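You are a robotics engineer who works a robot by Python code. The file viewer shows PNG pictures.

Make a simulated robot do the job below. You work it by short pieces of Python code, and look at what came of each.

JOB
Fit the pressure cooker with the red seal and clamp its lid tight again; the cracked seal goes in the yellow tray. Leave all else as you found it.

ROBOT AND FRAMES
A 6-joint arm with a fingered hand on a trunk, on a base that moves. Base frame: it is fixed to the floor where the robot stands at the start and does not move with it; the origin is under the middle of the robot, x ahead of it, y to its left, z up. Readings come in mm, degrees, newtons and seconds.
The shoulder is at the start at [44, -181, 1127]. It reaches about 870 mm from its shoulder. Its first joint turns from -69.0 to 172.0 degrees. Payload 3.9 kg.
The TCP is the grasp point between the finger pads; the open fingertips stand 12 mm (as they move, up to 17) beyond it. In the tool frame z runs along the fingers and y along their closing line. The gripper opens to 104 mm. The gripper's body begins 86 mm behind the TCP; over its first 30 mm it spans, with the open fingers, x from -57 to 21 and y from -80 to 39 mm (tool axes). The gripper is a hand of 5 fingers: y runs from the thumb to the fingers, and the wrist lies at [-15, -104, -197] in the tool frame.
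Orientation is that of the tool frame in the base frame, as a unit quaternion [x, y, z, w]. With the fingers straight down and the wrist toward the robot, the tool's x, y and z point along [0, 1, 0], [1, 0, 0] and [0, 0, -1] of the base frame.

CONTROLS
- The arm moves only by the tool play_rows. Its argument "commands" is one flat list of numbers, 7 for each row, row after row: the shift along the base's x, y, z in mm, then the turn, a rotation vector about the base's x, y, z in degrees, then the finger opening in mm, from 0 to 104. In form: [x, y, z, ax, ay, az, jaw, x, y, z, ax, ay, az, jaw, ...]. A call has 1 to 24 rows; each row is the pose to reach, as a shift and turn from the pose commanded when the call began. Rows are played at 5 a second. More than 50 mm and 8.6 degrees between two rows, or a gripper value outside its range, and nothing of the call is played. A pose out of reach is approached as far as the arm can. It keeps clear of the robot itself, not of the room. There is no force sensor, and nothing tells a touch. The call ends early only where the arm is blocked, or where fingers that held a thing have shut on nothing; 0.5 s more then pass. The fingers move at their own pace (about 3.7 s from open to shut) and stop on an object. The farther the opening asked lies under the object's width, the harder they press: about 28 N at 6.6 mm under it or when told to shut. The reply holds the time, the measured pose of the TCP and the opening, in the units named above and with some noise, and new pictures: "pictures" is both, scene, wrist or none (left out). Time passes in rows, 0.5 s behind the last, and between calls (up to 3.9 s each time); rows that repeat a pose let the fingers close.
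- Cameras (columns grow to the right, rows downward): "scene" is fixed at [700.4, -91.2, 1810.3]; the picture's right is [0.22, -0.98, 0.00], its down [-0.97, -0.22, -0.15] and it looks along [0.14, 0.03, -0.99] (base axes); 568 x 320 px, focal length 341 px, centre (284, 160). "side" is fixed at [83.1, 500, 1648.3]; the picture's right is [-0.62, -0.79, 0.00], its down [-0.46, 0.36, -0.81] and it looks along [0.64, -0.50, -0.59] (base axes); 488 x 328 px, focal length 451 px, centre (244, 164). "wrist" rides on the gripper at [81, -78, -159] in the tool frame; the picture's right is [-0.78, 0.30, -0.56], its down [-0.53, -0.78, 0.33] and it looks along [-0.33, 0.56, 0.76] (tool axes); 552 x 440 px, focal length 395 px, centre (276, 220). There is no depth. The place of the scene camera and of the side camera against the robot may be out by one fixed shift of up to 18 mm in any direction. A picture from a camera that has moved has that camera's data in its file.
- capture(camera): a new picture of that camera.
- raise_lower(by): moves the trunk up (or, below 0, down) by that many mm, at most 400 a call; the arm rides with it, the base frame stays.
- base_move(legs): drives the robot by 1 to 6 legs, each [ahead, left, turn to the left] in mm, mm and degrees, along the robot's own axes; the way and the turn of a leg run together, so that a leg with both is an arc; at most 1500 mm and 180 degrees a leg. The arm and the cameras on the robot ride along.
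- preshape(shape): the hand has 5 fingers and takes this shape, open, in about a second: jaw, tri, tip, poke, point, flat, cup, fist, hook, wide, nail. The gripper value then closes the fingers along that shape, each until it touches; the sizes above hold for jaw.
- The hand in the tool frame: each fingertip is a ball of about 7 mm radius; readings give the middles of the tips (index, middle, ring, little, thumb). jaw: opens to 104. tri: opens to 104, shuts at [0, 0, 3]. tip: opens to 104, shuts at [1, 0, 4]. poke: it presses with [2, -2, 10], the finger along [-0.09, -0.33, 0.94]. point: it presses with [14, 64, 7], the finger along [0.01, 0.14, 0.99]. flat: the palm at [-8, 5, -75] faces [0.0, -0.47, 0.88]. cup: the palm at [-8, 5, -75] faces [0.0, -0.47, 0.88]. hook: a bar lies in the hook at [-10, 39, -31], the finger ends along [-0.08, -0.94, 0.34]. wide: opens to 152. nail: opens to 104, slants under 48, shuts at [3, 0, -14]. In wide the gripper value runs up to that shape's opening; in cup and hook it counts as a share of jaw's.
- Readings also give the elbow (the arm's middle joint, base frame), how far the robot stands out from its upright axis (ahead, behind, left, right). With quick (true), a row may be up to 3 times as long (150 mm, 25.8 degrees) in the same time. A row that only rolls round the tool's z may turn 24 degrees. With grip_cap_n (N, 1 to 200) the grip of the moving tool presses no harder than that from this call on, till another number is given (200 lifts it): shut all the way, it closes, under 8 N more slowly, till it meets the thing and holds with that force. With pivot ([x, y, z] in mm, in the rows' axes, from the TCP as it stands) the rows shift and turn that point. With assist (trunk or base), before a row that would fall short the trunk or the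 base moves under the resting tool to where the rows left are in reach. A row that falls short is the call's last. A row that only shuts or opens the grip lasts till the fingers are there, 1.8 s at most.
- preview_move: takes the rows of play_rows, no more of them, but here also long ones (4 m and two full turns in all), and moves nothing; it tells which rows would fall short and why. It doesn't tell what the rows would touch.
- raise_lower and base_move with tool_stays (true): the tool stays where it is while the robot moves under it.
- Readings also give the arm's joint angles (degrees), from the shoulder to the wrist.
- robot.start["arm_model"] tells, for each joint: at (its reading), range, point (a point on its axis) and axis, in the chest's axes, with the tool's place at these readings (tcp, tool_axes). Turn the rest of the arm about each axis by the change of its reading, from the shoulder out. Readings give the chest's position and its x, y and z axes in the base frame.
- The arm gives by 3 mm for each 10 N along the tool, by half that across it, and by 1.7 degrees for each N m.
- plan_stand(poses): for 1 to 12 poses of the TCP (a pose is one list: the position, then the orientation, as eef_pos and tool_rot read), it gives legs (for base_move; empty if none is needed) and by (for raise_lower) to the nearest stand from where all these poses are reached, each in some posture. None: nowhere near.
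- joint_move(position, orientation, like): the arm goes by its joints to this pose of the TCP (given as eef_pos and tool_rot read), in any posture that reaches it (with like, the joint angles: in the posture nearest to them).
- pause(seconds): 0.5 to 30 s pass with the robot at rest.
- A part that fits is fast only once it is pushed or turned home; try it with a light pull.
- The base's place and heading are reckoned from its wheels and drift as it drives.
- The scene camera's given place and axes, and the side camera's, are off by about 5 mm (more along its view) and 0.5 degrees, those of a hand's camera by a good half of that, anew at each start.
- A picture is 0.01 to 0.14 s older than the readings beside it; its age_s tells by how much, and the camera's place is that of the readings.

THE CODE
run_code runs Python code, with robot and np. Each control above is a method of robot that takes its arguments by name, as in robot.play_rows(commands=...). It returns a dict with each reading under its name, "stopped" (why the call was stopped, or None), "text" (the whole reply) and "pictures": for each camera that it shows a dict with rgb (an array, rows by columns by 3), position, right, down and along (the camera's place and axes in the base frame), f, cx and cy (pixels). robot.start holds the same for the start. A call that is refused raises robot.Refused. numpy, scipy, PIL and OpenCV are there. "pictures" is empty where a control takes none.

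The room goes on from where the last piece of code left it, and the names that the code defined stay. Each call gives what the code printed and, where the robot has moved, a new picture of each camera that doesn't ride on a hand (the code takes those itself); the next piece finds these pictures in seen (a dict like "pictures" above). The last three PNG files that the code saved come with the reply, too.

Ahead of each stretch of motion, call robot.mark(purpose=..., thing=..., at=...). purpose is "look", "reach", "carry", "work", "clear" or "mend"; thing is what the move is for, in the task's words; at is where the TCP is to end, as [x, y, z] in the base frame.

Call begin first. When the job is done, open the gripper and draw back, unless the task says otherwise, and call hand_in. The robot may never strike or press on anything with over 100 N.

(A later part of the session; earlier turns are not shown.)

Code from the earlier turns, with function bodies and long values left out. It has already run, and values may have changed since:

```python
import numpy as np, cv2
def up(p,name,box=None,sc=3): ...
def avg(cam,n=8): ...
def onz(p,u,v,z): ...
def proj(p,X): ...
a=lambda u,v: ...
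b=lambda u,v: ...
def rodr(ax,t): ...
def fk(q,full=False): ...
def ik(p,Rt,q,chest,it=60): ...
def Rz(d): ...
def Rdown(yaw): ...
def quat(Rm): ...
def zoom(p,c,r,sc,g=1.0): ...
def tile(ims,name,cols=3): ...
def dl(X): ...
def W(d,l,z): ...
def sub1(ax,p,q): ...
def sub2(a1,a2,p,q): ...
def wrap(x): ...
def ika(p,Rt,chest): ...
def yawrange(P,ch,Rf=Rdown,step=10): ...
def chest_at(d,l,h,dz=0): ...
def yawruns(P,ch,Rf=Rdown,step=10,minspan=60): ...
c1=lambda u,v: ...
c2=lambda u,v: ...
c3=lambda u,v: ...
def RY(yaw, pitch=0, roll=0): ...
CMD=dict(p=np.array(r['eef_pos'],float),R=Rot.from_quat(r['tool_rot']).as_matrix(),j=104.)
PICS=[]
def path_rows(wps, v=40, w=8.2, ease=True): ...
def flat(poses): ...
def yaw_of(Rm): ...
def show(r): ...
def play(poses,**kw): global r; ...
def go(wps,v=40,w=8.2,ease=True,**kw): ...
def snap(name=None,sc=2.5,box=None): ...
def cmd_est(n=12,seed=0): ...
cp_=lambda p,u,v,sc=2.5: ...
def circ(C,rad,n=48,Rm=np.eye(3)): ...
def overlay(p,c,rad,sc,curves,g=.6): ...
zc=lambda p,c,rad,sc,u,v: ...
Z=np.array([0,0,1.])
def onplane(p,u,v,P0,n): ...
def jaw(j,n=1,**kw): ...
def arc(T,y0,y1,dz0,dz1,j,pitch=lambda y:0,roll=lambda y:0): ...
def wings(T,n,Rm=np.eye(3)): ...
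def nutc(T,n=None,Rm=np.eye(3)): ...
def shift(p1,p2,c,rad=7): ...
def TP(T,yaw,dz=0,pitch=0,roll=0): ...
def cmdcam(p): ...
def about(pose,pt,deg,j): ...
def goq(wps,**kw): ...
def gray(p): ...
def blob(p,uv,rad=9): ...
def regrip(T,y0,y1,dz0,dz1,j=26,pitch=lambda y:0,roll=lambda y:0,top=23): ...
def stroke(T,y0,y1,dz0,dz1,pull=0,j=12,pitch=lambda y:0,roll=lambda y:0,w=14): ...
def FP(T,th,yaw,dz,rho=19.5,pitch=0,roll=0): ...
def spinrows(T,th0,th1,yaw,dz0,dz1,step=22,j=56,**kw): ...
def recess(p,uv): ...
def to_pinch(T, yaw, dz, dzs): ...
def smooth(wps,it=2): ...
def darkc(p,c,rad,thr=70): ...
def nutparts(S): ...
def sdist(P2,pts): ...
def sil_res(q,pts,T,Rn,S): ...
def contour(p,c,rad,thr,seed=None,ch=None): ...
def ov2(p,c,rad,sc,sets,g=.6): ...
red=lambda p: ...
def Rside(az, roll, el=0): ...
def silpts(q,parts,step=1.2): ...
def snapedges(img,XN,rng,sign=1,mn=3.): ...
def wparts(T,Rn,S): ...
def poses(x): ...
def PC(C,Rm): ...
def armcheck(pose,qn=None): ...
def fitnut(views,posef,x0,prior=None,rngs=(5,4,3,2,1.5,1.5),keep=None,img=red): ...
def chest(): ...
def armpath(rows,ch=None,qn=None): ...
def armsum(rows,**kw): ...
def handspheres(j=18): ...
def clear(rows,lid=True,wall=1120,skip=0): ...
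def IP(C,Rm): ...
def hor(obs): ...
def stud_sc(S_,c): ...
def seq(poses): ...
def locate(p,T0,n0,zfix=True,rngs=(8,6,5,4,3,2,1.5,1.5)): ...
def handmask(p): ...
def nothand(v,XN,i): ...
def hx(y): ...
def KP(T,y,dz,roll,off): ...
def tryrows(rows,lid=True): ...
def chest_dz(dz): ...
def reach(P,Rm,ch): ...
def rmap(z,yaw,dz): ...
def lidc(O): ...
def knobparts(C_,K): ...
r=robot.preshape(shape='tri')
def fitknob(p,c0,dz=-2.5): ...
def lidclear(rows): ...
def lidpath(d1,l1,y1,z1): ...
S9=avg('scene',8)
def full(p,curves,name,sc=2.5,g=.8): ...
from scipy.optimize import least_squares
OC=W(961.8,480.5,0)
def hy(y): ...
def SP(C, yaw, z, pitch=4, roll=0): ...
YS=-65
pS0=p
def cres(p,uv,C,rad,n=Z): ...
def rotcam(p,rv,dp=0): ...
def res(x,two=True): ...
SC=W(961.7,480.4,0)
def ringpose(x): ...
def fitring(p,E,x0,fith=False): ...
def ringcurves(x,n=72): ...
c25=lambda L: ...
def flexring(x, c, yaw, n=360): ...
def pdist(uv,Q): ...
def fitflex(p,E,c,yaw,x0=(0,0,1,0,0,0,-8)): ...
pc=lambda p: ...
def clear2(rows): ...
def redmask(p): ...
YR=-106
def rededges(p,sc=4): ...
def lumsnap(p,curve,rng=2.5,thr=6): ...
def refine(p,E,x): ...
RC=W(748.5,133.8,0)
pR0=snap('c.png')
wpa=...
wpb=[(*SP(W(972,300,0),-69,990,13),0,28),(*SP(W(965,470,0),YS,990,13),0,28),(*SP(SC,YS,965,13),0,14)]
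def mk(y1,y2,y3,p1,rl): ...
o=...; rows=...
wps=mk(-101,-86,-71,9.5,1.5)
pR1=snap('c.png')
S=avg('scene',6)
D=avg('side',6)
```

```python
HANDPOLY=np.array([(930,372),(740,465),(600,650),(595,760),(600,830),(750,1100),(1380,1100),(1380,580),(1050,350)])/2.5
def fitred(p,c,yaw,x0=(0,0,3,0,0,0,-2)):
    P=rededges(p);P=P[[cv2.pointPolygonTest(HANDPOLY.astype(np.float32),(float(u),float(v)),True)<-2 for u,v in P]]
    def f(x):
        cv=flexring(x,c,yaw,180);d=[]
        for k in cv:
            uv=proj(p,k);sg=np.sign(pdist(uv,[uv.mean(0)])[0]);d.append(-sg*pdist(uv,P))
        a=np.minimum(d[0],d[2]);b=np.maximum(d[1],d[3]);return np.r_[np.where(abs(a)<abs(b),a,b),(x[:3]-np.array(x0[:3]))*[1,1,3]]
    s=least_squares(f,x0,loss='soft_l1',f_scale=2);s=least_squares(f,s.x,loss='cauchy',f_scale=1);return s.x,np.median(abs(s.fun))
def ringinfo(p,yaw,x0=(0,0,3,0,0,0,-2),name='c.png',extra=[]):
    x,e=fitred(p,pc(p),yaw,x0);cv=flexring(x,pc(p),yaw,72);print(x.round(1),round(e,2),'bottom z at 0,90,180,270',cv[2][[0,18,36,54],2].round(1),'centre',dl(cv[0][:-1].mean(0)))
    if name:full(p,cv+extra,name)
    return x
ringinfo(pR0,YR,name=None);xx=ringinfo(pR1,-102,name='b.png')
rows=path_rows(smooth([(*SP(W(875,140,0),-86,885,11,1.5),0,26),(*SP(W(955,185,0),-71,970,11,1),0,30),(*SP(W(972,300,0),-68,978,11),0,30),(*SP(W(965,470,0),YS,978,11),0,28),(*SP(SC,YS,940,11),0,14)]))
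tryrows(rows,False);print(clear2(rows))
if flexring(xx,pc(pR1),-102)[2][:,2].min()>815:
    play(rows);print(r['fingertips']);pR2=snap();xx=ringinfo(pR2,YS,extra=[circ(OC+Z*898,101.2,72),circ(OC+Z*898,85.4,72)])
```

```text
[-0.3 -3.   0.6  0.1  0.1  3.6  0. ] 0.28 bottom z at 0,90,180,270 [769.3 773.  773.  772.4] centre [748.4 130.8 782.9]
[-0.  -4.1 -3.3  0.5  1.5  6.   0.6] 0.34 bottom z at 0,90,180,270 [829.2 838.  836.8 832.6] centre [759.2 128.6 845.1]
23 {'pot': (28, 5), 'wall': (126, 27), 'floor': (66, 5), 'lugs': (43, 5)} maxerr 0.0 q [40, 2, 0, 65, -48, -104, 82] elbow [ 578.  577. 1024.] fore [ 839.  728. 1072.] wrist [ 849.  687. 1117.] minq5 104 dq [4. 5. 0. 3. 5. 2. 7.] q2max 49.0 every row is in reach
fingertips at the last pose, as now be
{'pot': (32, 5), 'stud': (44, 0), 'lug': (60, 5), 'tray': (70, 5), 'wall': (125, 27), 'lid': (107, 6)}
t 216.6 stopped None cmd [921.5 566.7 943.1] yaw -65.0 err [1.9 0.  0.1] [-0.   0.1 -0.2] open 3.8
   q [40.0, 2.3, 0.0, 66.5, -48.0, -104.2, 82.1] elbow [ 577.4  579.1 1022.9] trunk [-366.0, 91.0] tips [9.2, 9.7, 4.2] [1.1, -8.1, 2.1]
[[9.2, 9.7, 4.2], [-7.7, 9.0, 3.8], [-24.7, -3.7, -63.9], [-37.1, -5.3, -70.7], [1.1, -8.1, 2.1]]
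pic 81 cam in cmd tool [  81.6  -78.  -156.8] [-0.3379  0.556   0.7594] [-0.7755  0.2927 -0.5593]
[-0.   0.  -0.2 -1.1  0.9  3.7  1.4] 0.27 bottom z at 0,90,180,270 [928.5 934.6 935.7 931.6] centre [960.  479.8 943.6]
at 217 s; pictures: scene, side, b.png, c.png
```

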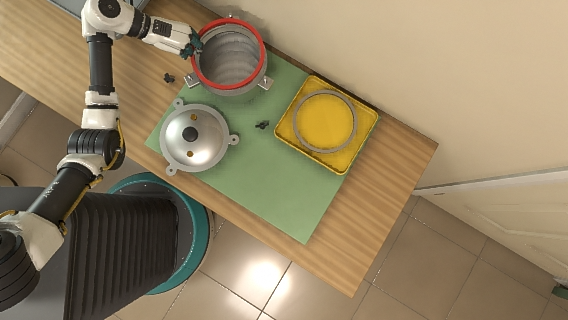

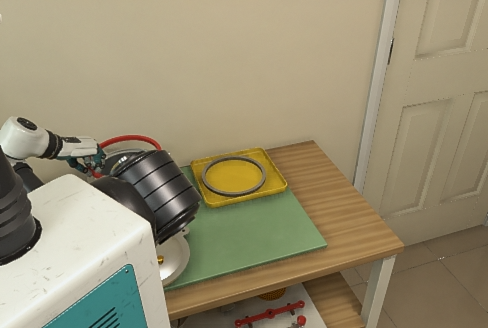

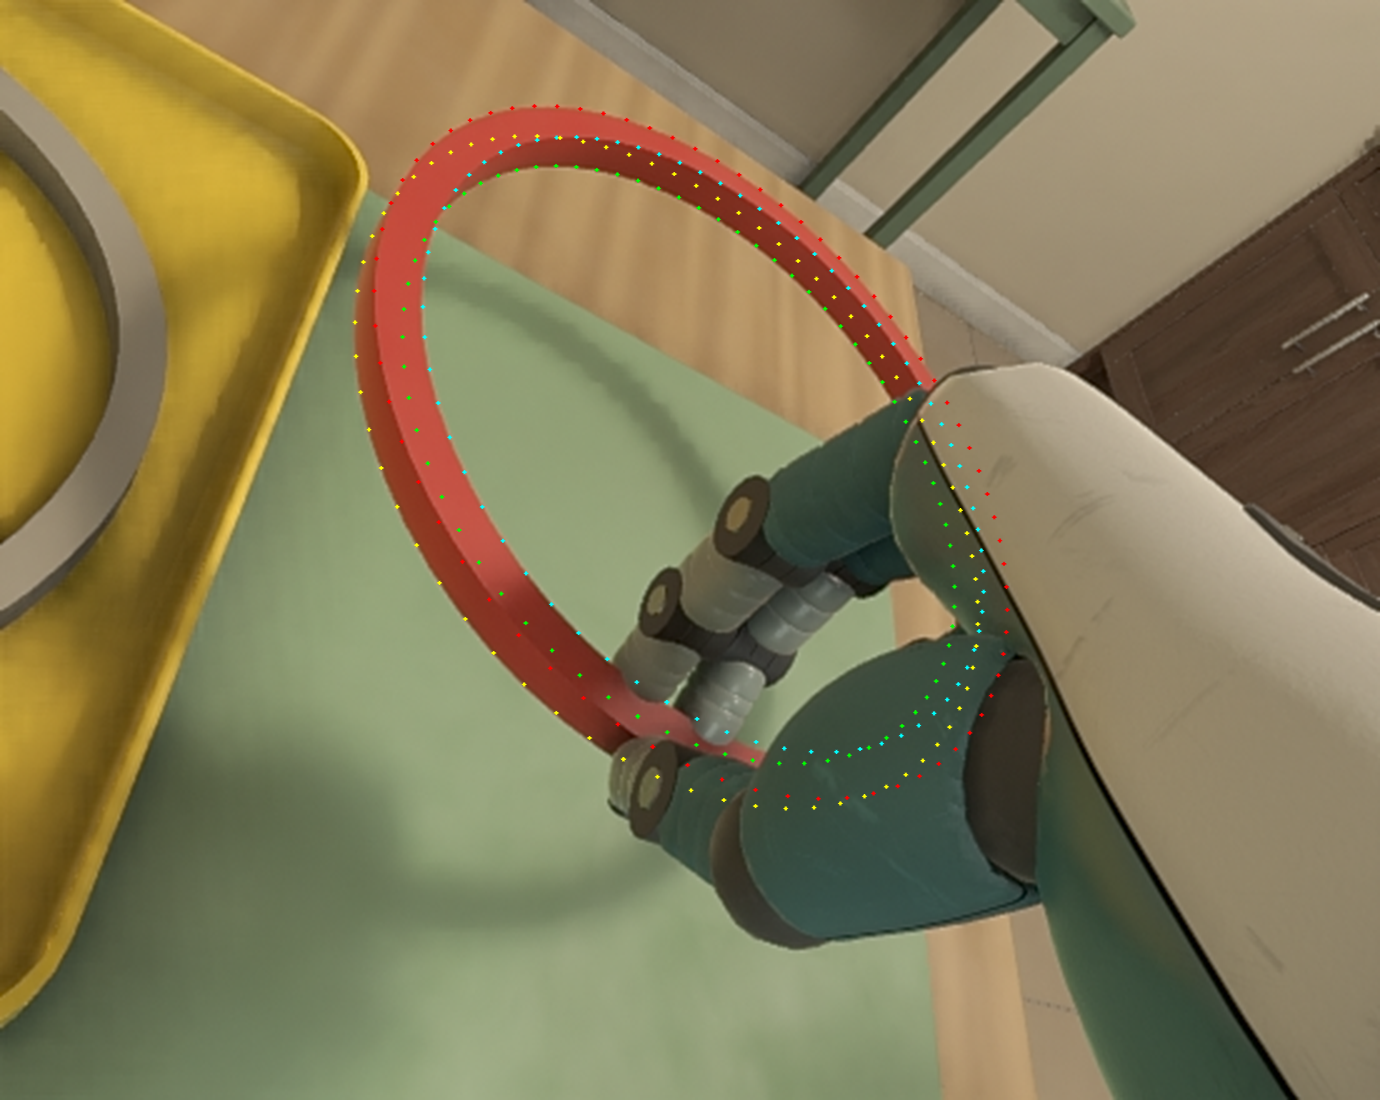

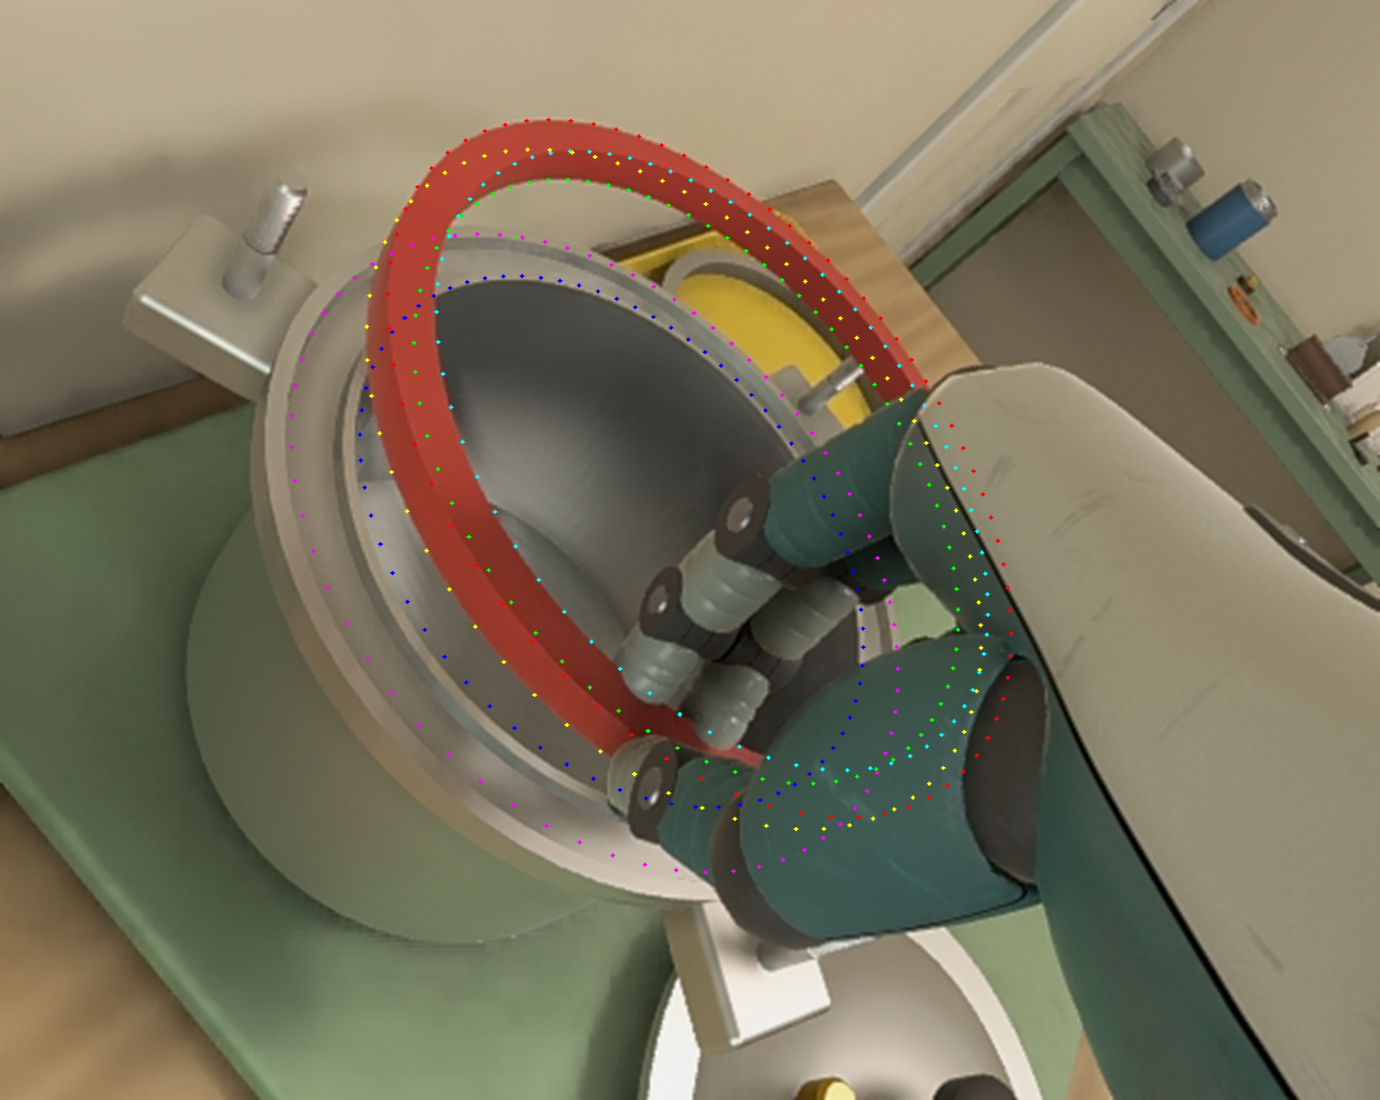

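```python
SC2=SC+W(2.6,1.0,0);Y2=-64
go([(*SP(SC2,Y2,922,10.7,0),0,9),(*SP(SC2,Y2,911,10.5,0),0,6)]);print(r['fingertips'])
pR3=snap();xx=ringinfo(pR3,Y2,extra=[circ(OC+Z*898,101.2,72),circ(OC+Z*898,85.4,72)],name='b.png');up(pR3,'c.png',None,2.5)
S=avg('scene',8);tile([zoom(S,(229,54),48,7,.8),zoom(S9,(229,54),48,7,.8)],'a.png',2)
```

```text
t 217.9 stopped None cmd [922.6 567.  914.1] yaw -64.0 err [-0.9 -1.5  0.1] [-0.3 -0.2 -0.3] open 3.8
   q [37.8, 2.3, 0.0, 64.9, -46.9, -100.8, 84.8] elbow [ 573.   575.6 1014.5] trunk [-366.0, 91.0] tips [9.2, 9.7, 4.2] [1.1, -8.1, 2.1]
[[9.2, 9.7, 4.2], [-8.2, 9.9, 3.7], [-24.7, -3.7, -63.9], [-37.1, -5.3, -70.7], [1.1, -8.1, 2.1]]
pic 82 cam in cmd tool [  80.2  -78.7 -159.5] [-0.3355  0.5543  0.7618] [-0.7792  0.2909 -0.5551]
[-0.   6.   5.5 -3.1  1.2  1.6  0.5] 0.39 bottom z at 0,90,180,270 [905.4 909.3 908.1 905.2] centre [959.6 485.3 918. ]
at 218 s; pictures: scene, side, b.png, c.png, a.png
```

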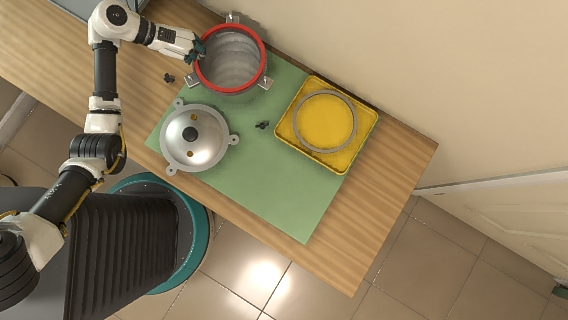

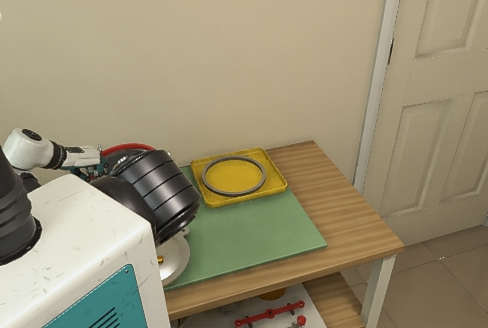

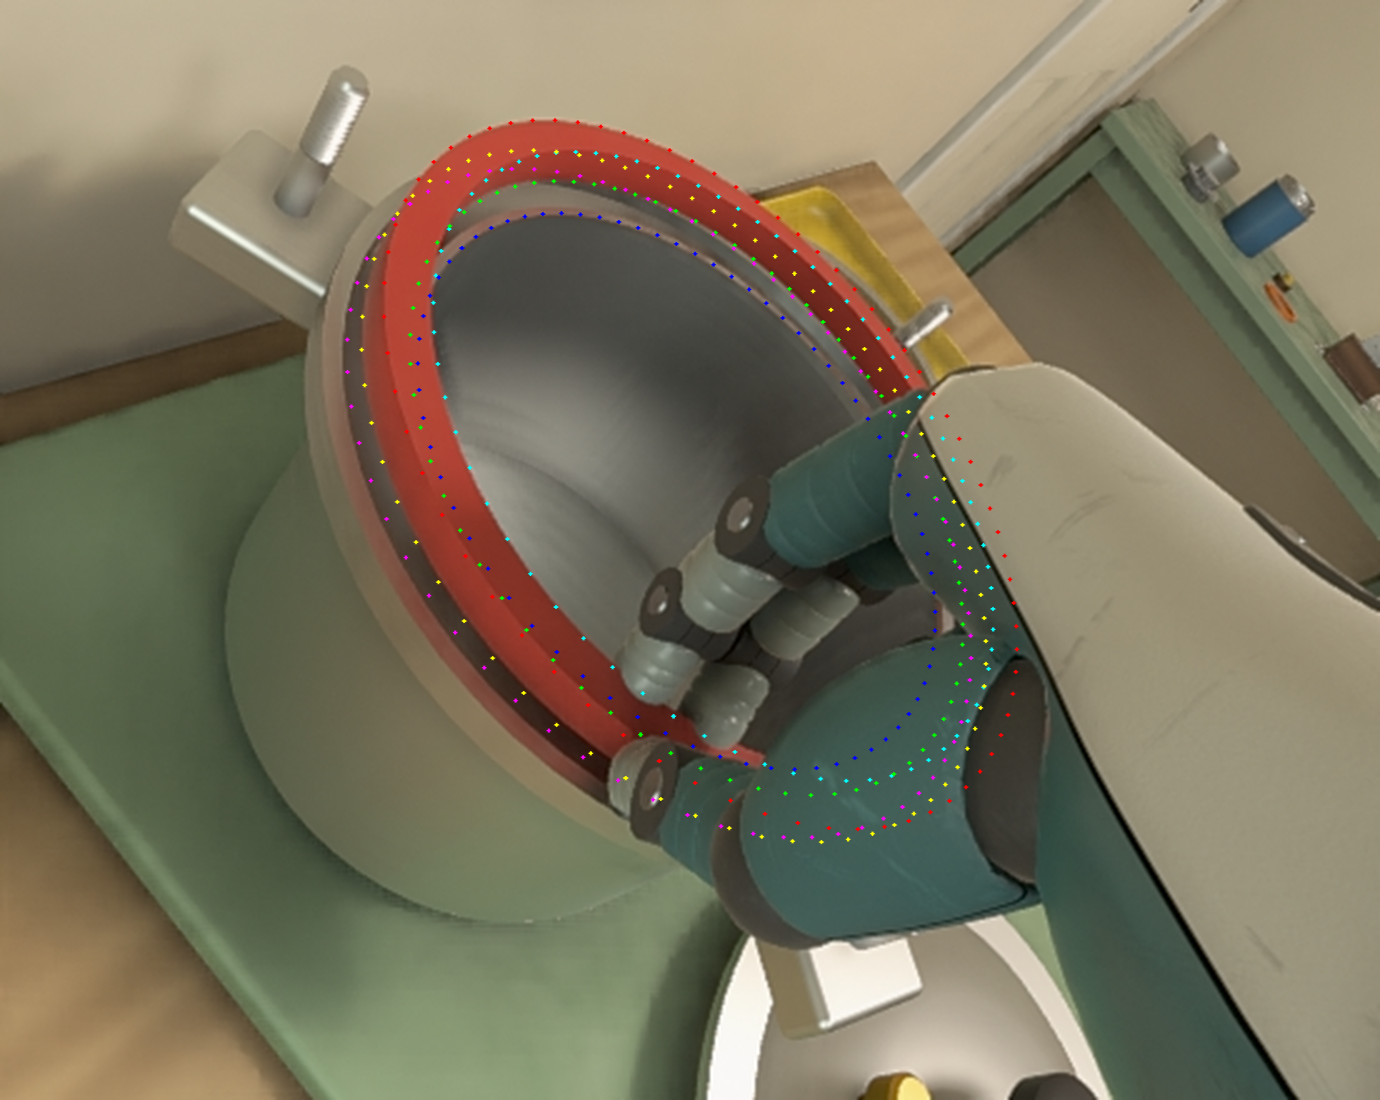

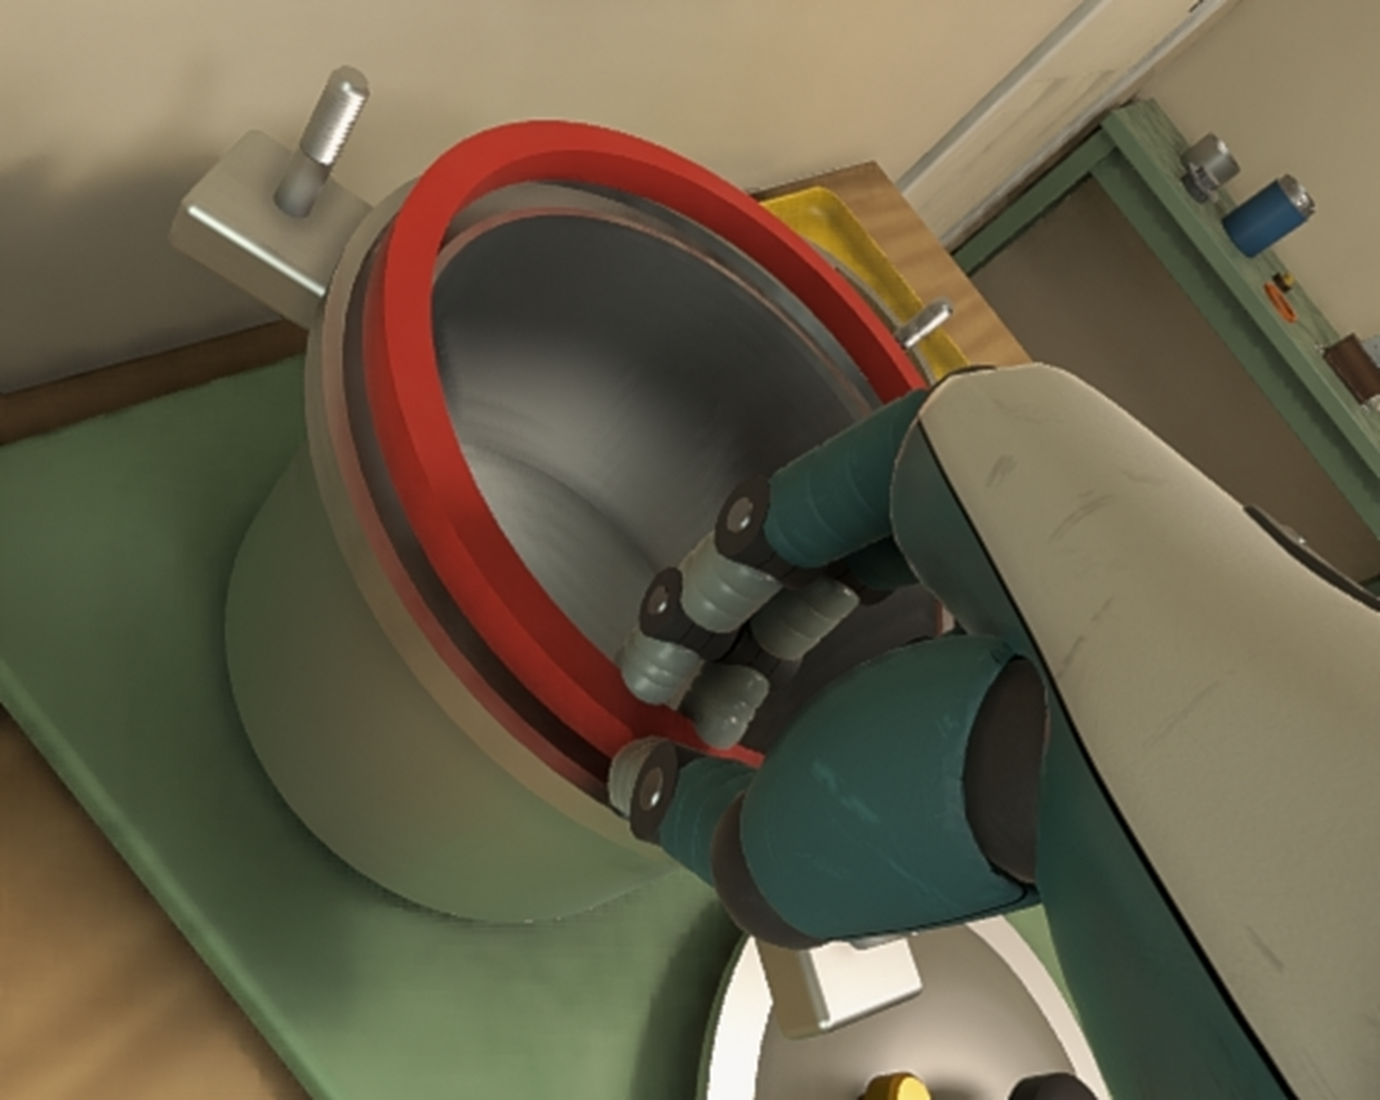

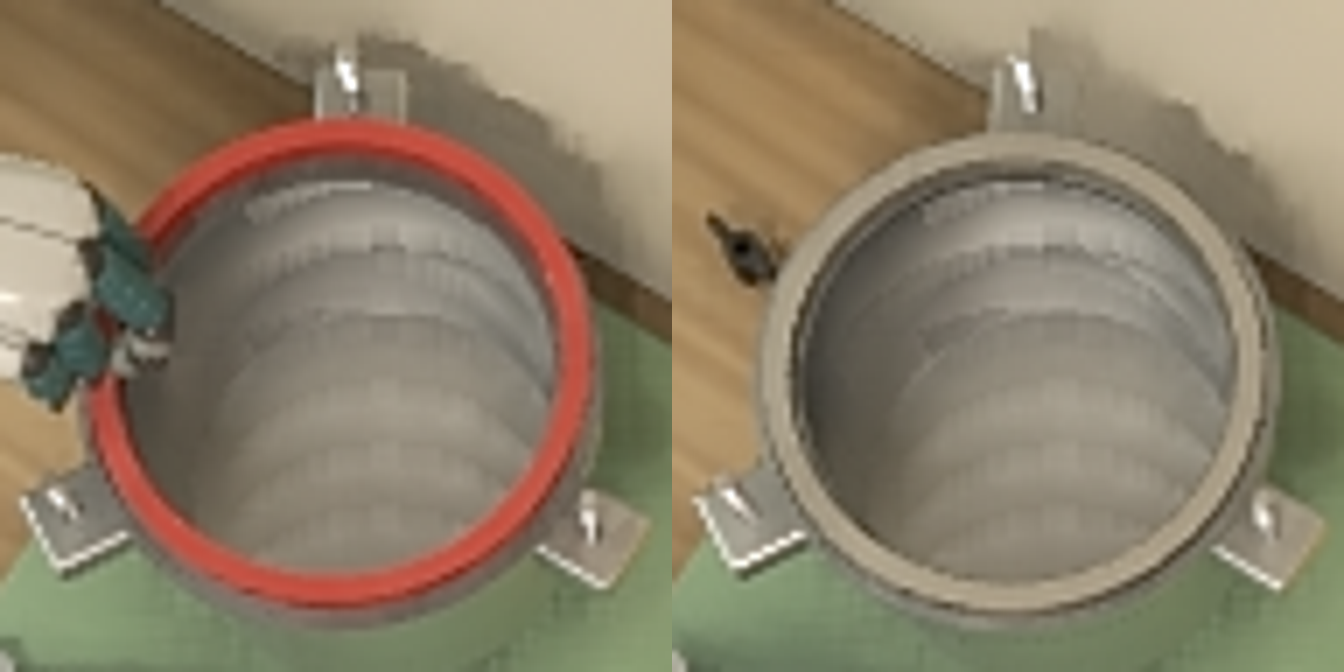

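```python
go([(*SP(SC2,Y2,905.5,9.5,0),0,3),(*SP(SC2,Y2,904,3,0),0,3)],w=3.3,ease=False);print(r['fingertips'])
pR4=snap('c.png')
S=avg('scene',8);tile([zoom(S,(229,54),48,7,.8),zoom(S9,(229,54),48,7,.8)],'a.png',2)
```

```text
t 219.0 stopped None cmd [922.8 566.6 907.2] yaw -64.0 err [1.1 1.1 2.9] [-0.6 -0.1 -0.3] open 4.2
   q [38.8, 4.5, 0.0, 66.4, -38.1, -102.9, 83.7] elbow [ 577.8  565.  1018.3] trunk [-366.0, 91.0] tips [9.2, 9.7, 4.2] [0.3, -7.9, 1.8]
[[9.2, 9.7, 4.2], [-6.9, 9.7, 4.0], [-24.7, -3.7, -63.9], [-37.1, -5.3, -70.7], [0.3, -7.9, 1.8]]
pic 83 cam in cmd tool [  82.   -79.1 -162.5] [-0.339   0.561   0.7553] [-0.777   0.2858 -0.5609]
at 219 s; pictures: scene, side, c.png, a.png
```

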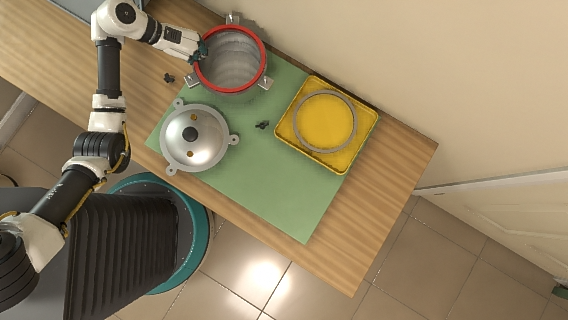

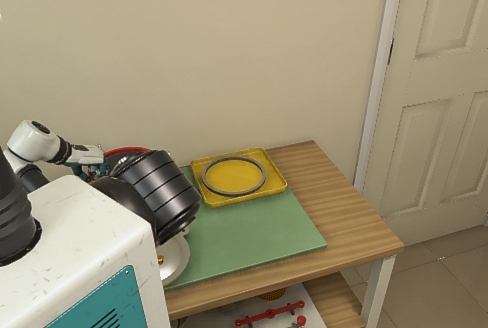

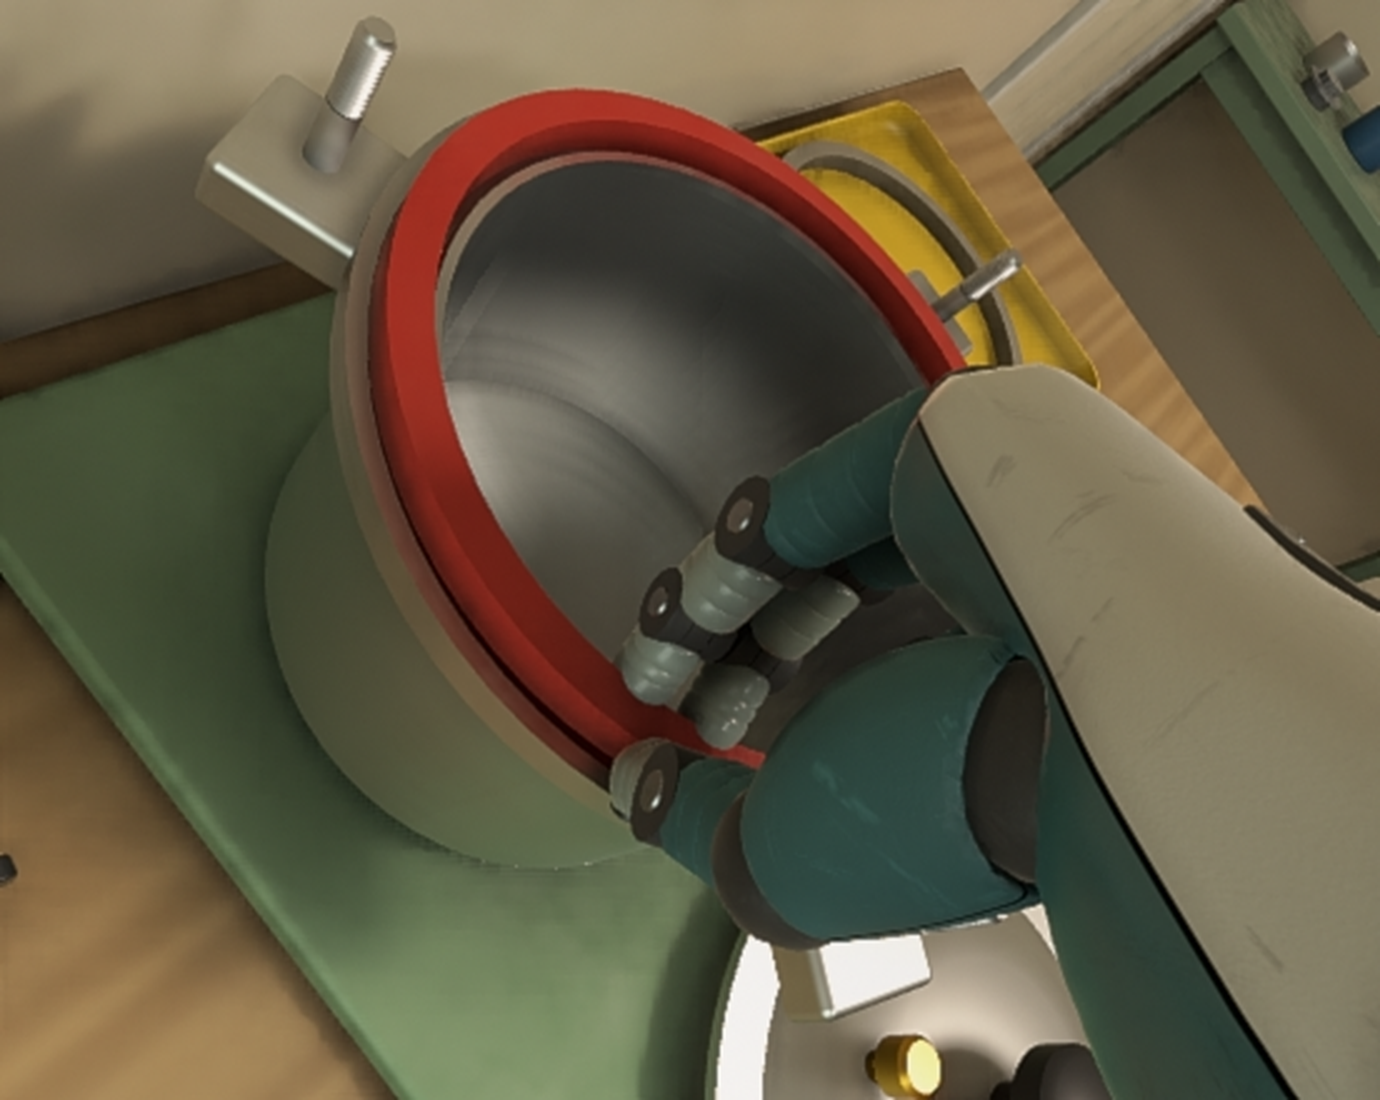

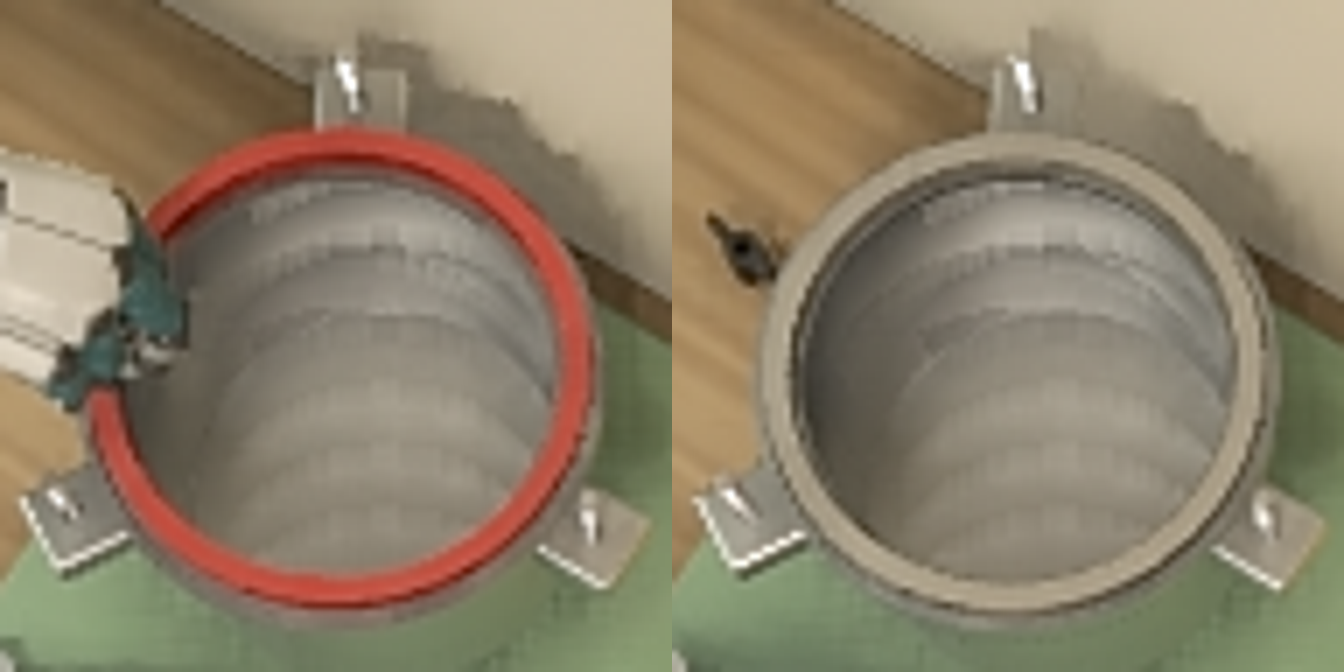

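```python
pR4=avg('wrist',10);pR4['cmd']=dict(CMD)
tile([zoom(pR4,(197,99),70,5,.7),zoom(PICS[71],(192,94),70,5,.7),zoom(pR4,(203,243),70,5,.7),zoom(PICS[71],(200,240),70,5,.7)],'a.png',2)
tile([zoom(pR4,(330,106),70,5,.7),zoom(PICS[71],(330,100),70,5,.7)],'b.png',2)
```

```text
at 219 s; pictures: a.png, b.png
```

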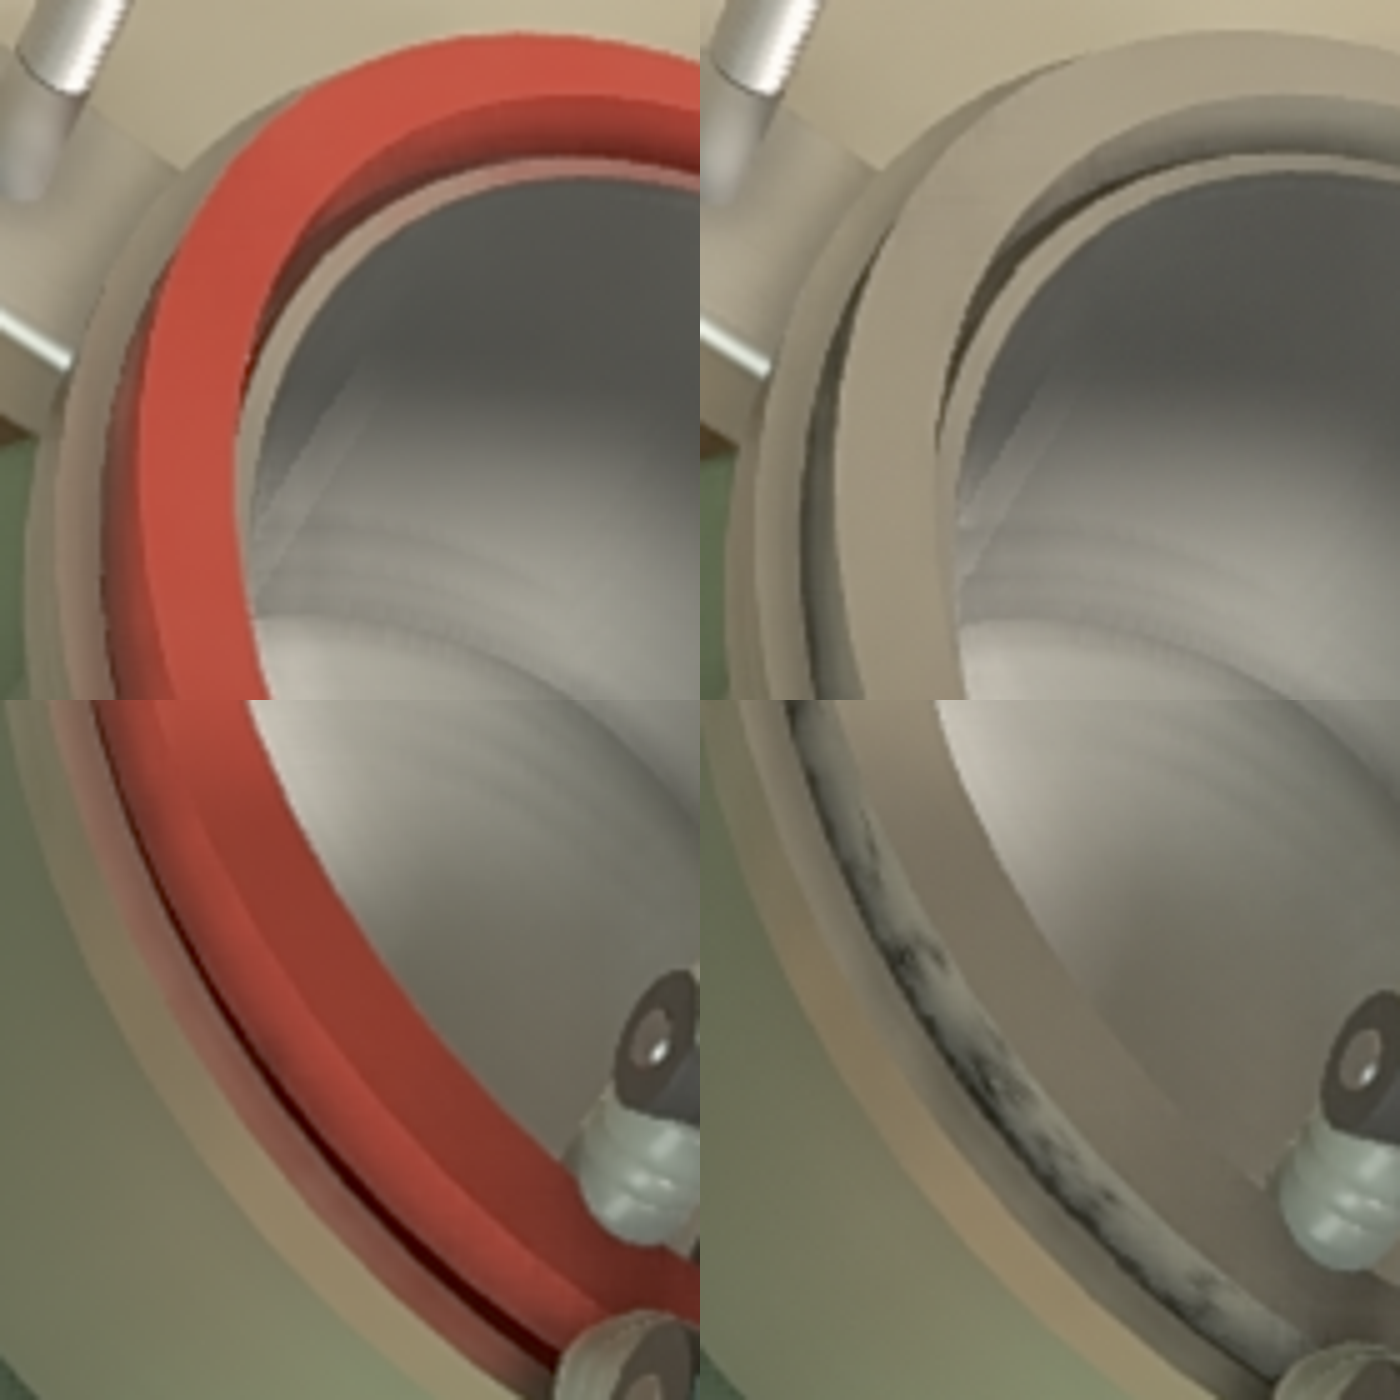

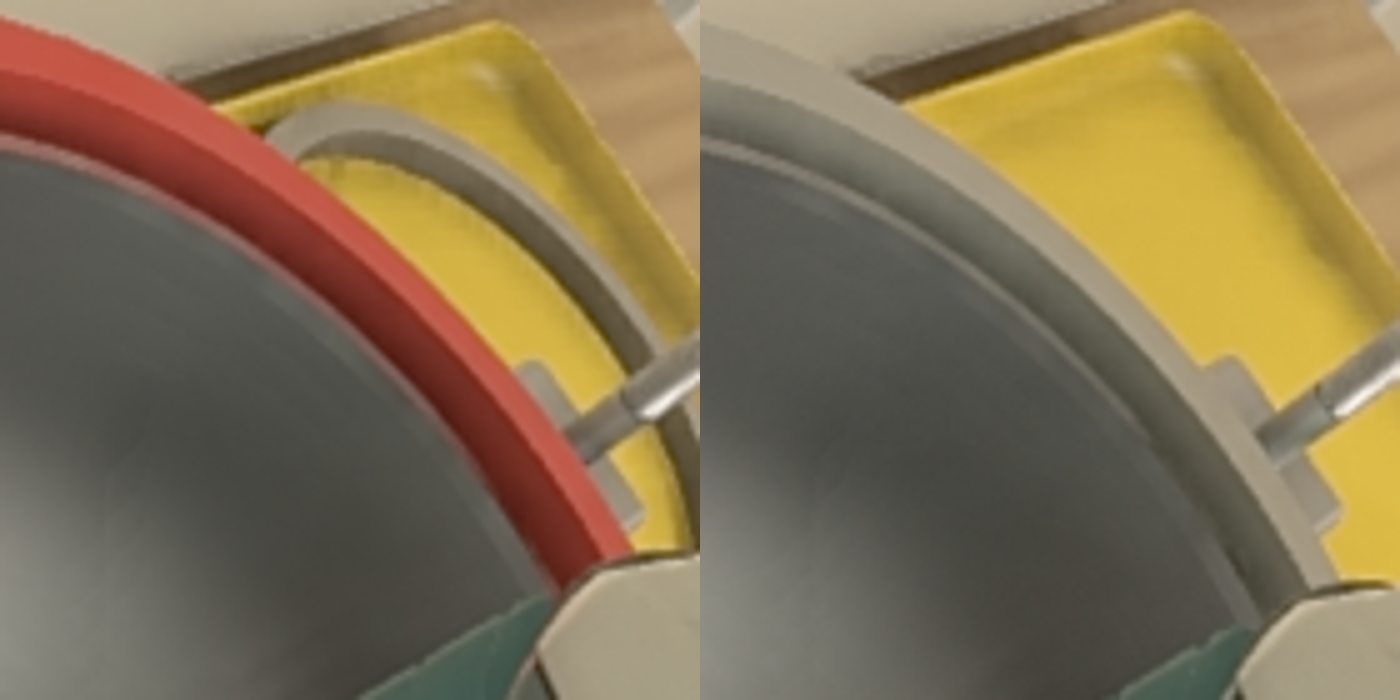

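```python
robot.mark(purpose='clear',thing='red seal',at=SP(OC,YS,925)[0].tolist())
play([(*SP(SC2,Y2,905.3,3,0),0),(*SP(SC2,Y2,905.3,3,0),22),(*SP(SC2,Y2,911,3,0),22),(*SP(OC,YS,920),22),(*SP(OC,YS,925),22)])
pR5=avg('wrist',10);pR5['cmd']=dict(CMD);up(pR5,'c.png',None,2.5)
tile([zoom(pR5,(185,120),70,5,.7),zoom(pS0,(185,120),70,5,.7),zoom(pR5,(215,265),70,5,.7),zoom(pS0,(215,265),70,5,.7)],'b.png',2)
S=avg('scene',10);tile([zoom(S,(229,54),48,7,.8),zoom(S9,(229,54),48,7,.8)],'a.png',2)
```

```text
t 220.9 stopped None cmd [921.7 566.4 928.2] yaw -65.0 err [ 0.9 -0.4  0.3] [-0.2 -0.  -0.1] open 23.2
   q [39.6, 4.4, 0.0, 68.3, -39.4, -105.3, 82.4] elbow [ 584.7  566.2 1021.5] trunk [-366.0, 91.0] tips [8.9, 17.4, 4.6] [0.3, -18.5, 2.2]
at 221 s; pictures: scene, side, c.png, b.png, a.png
```

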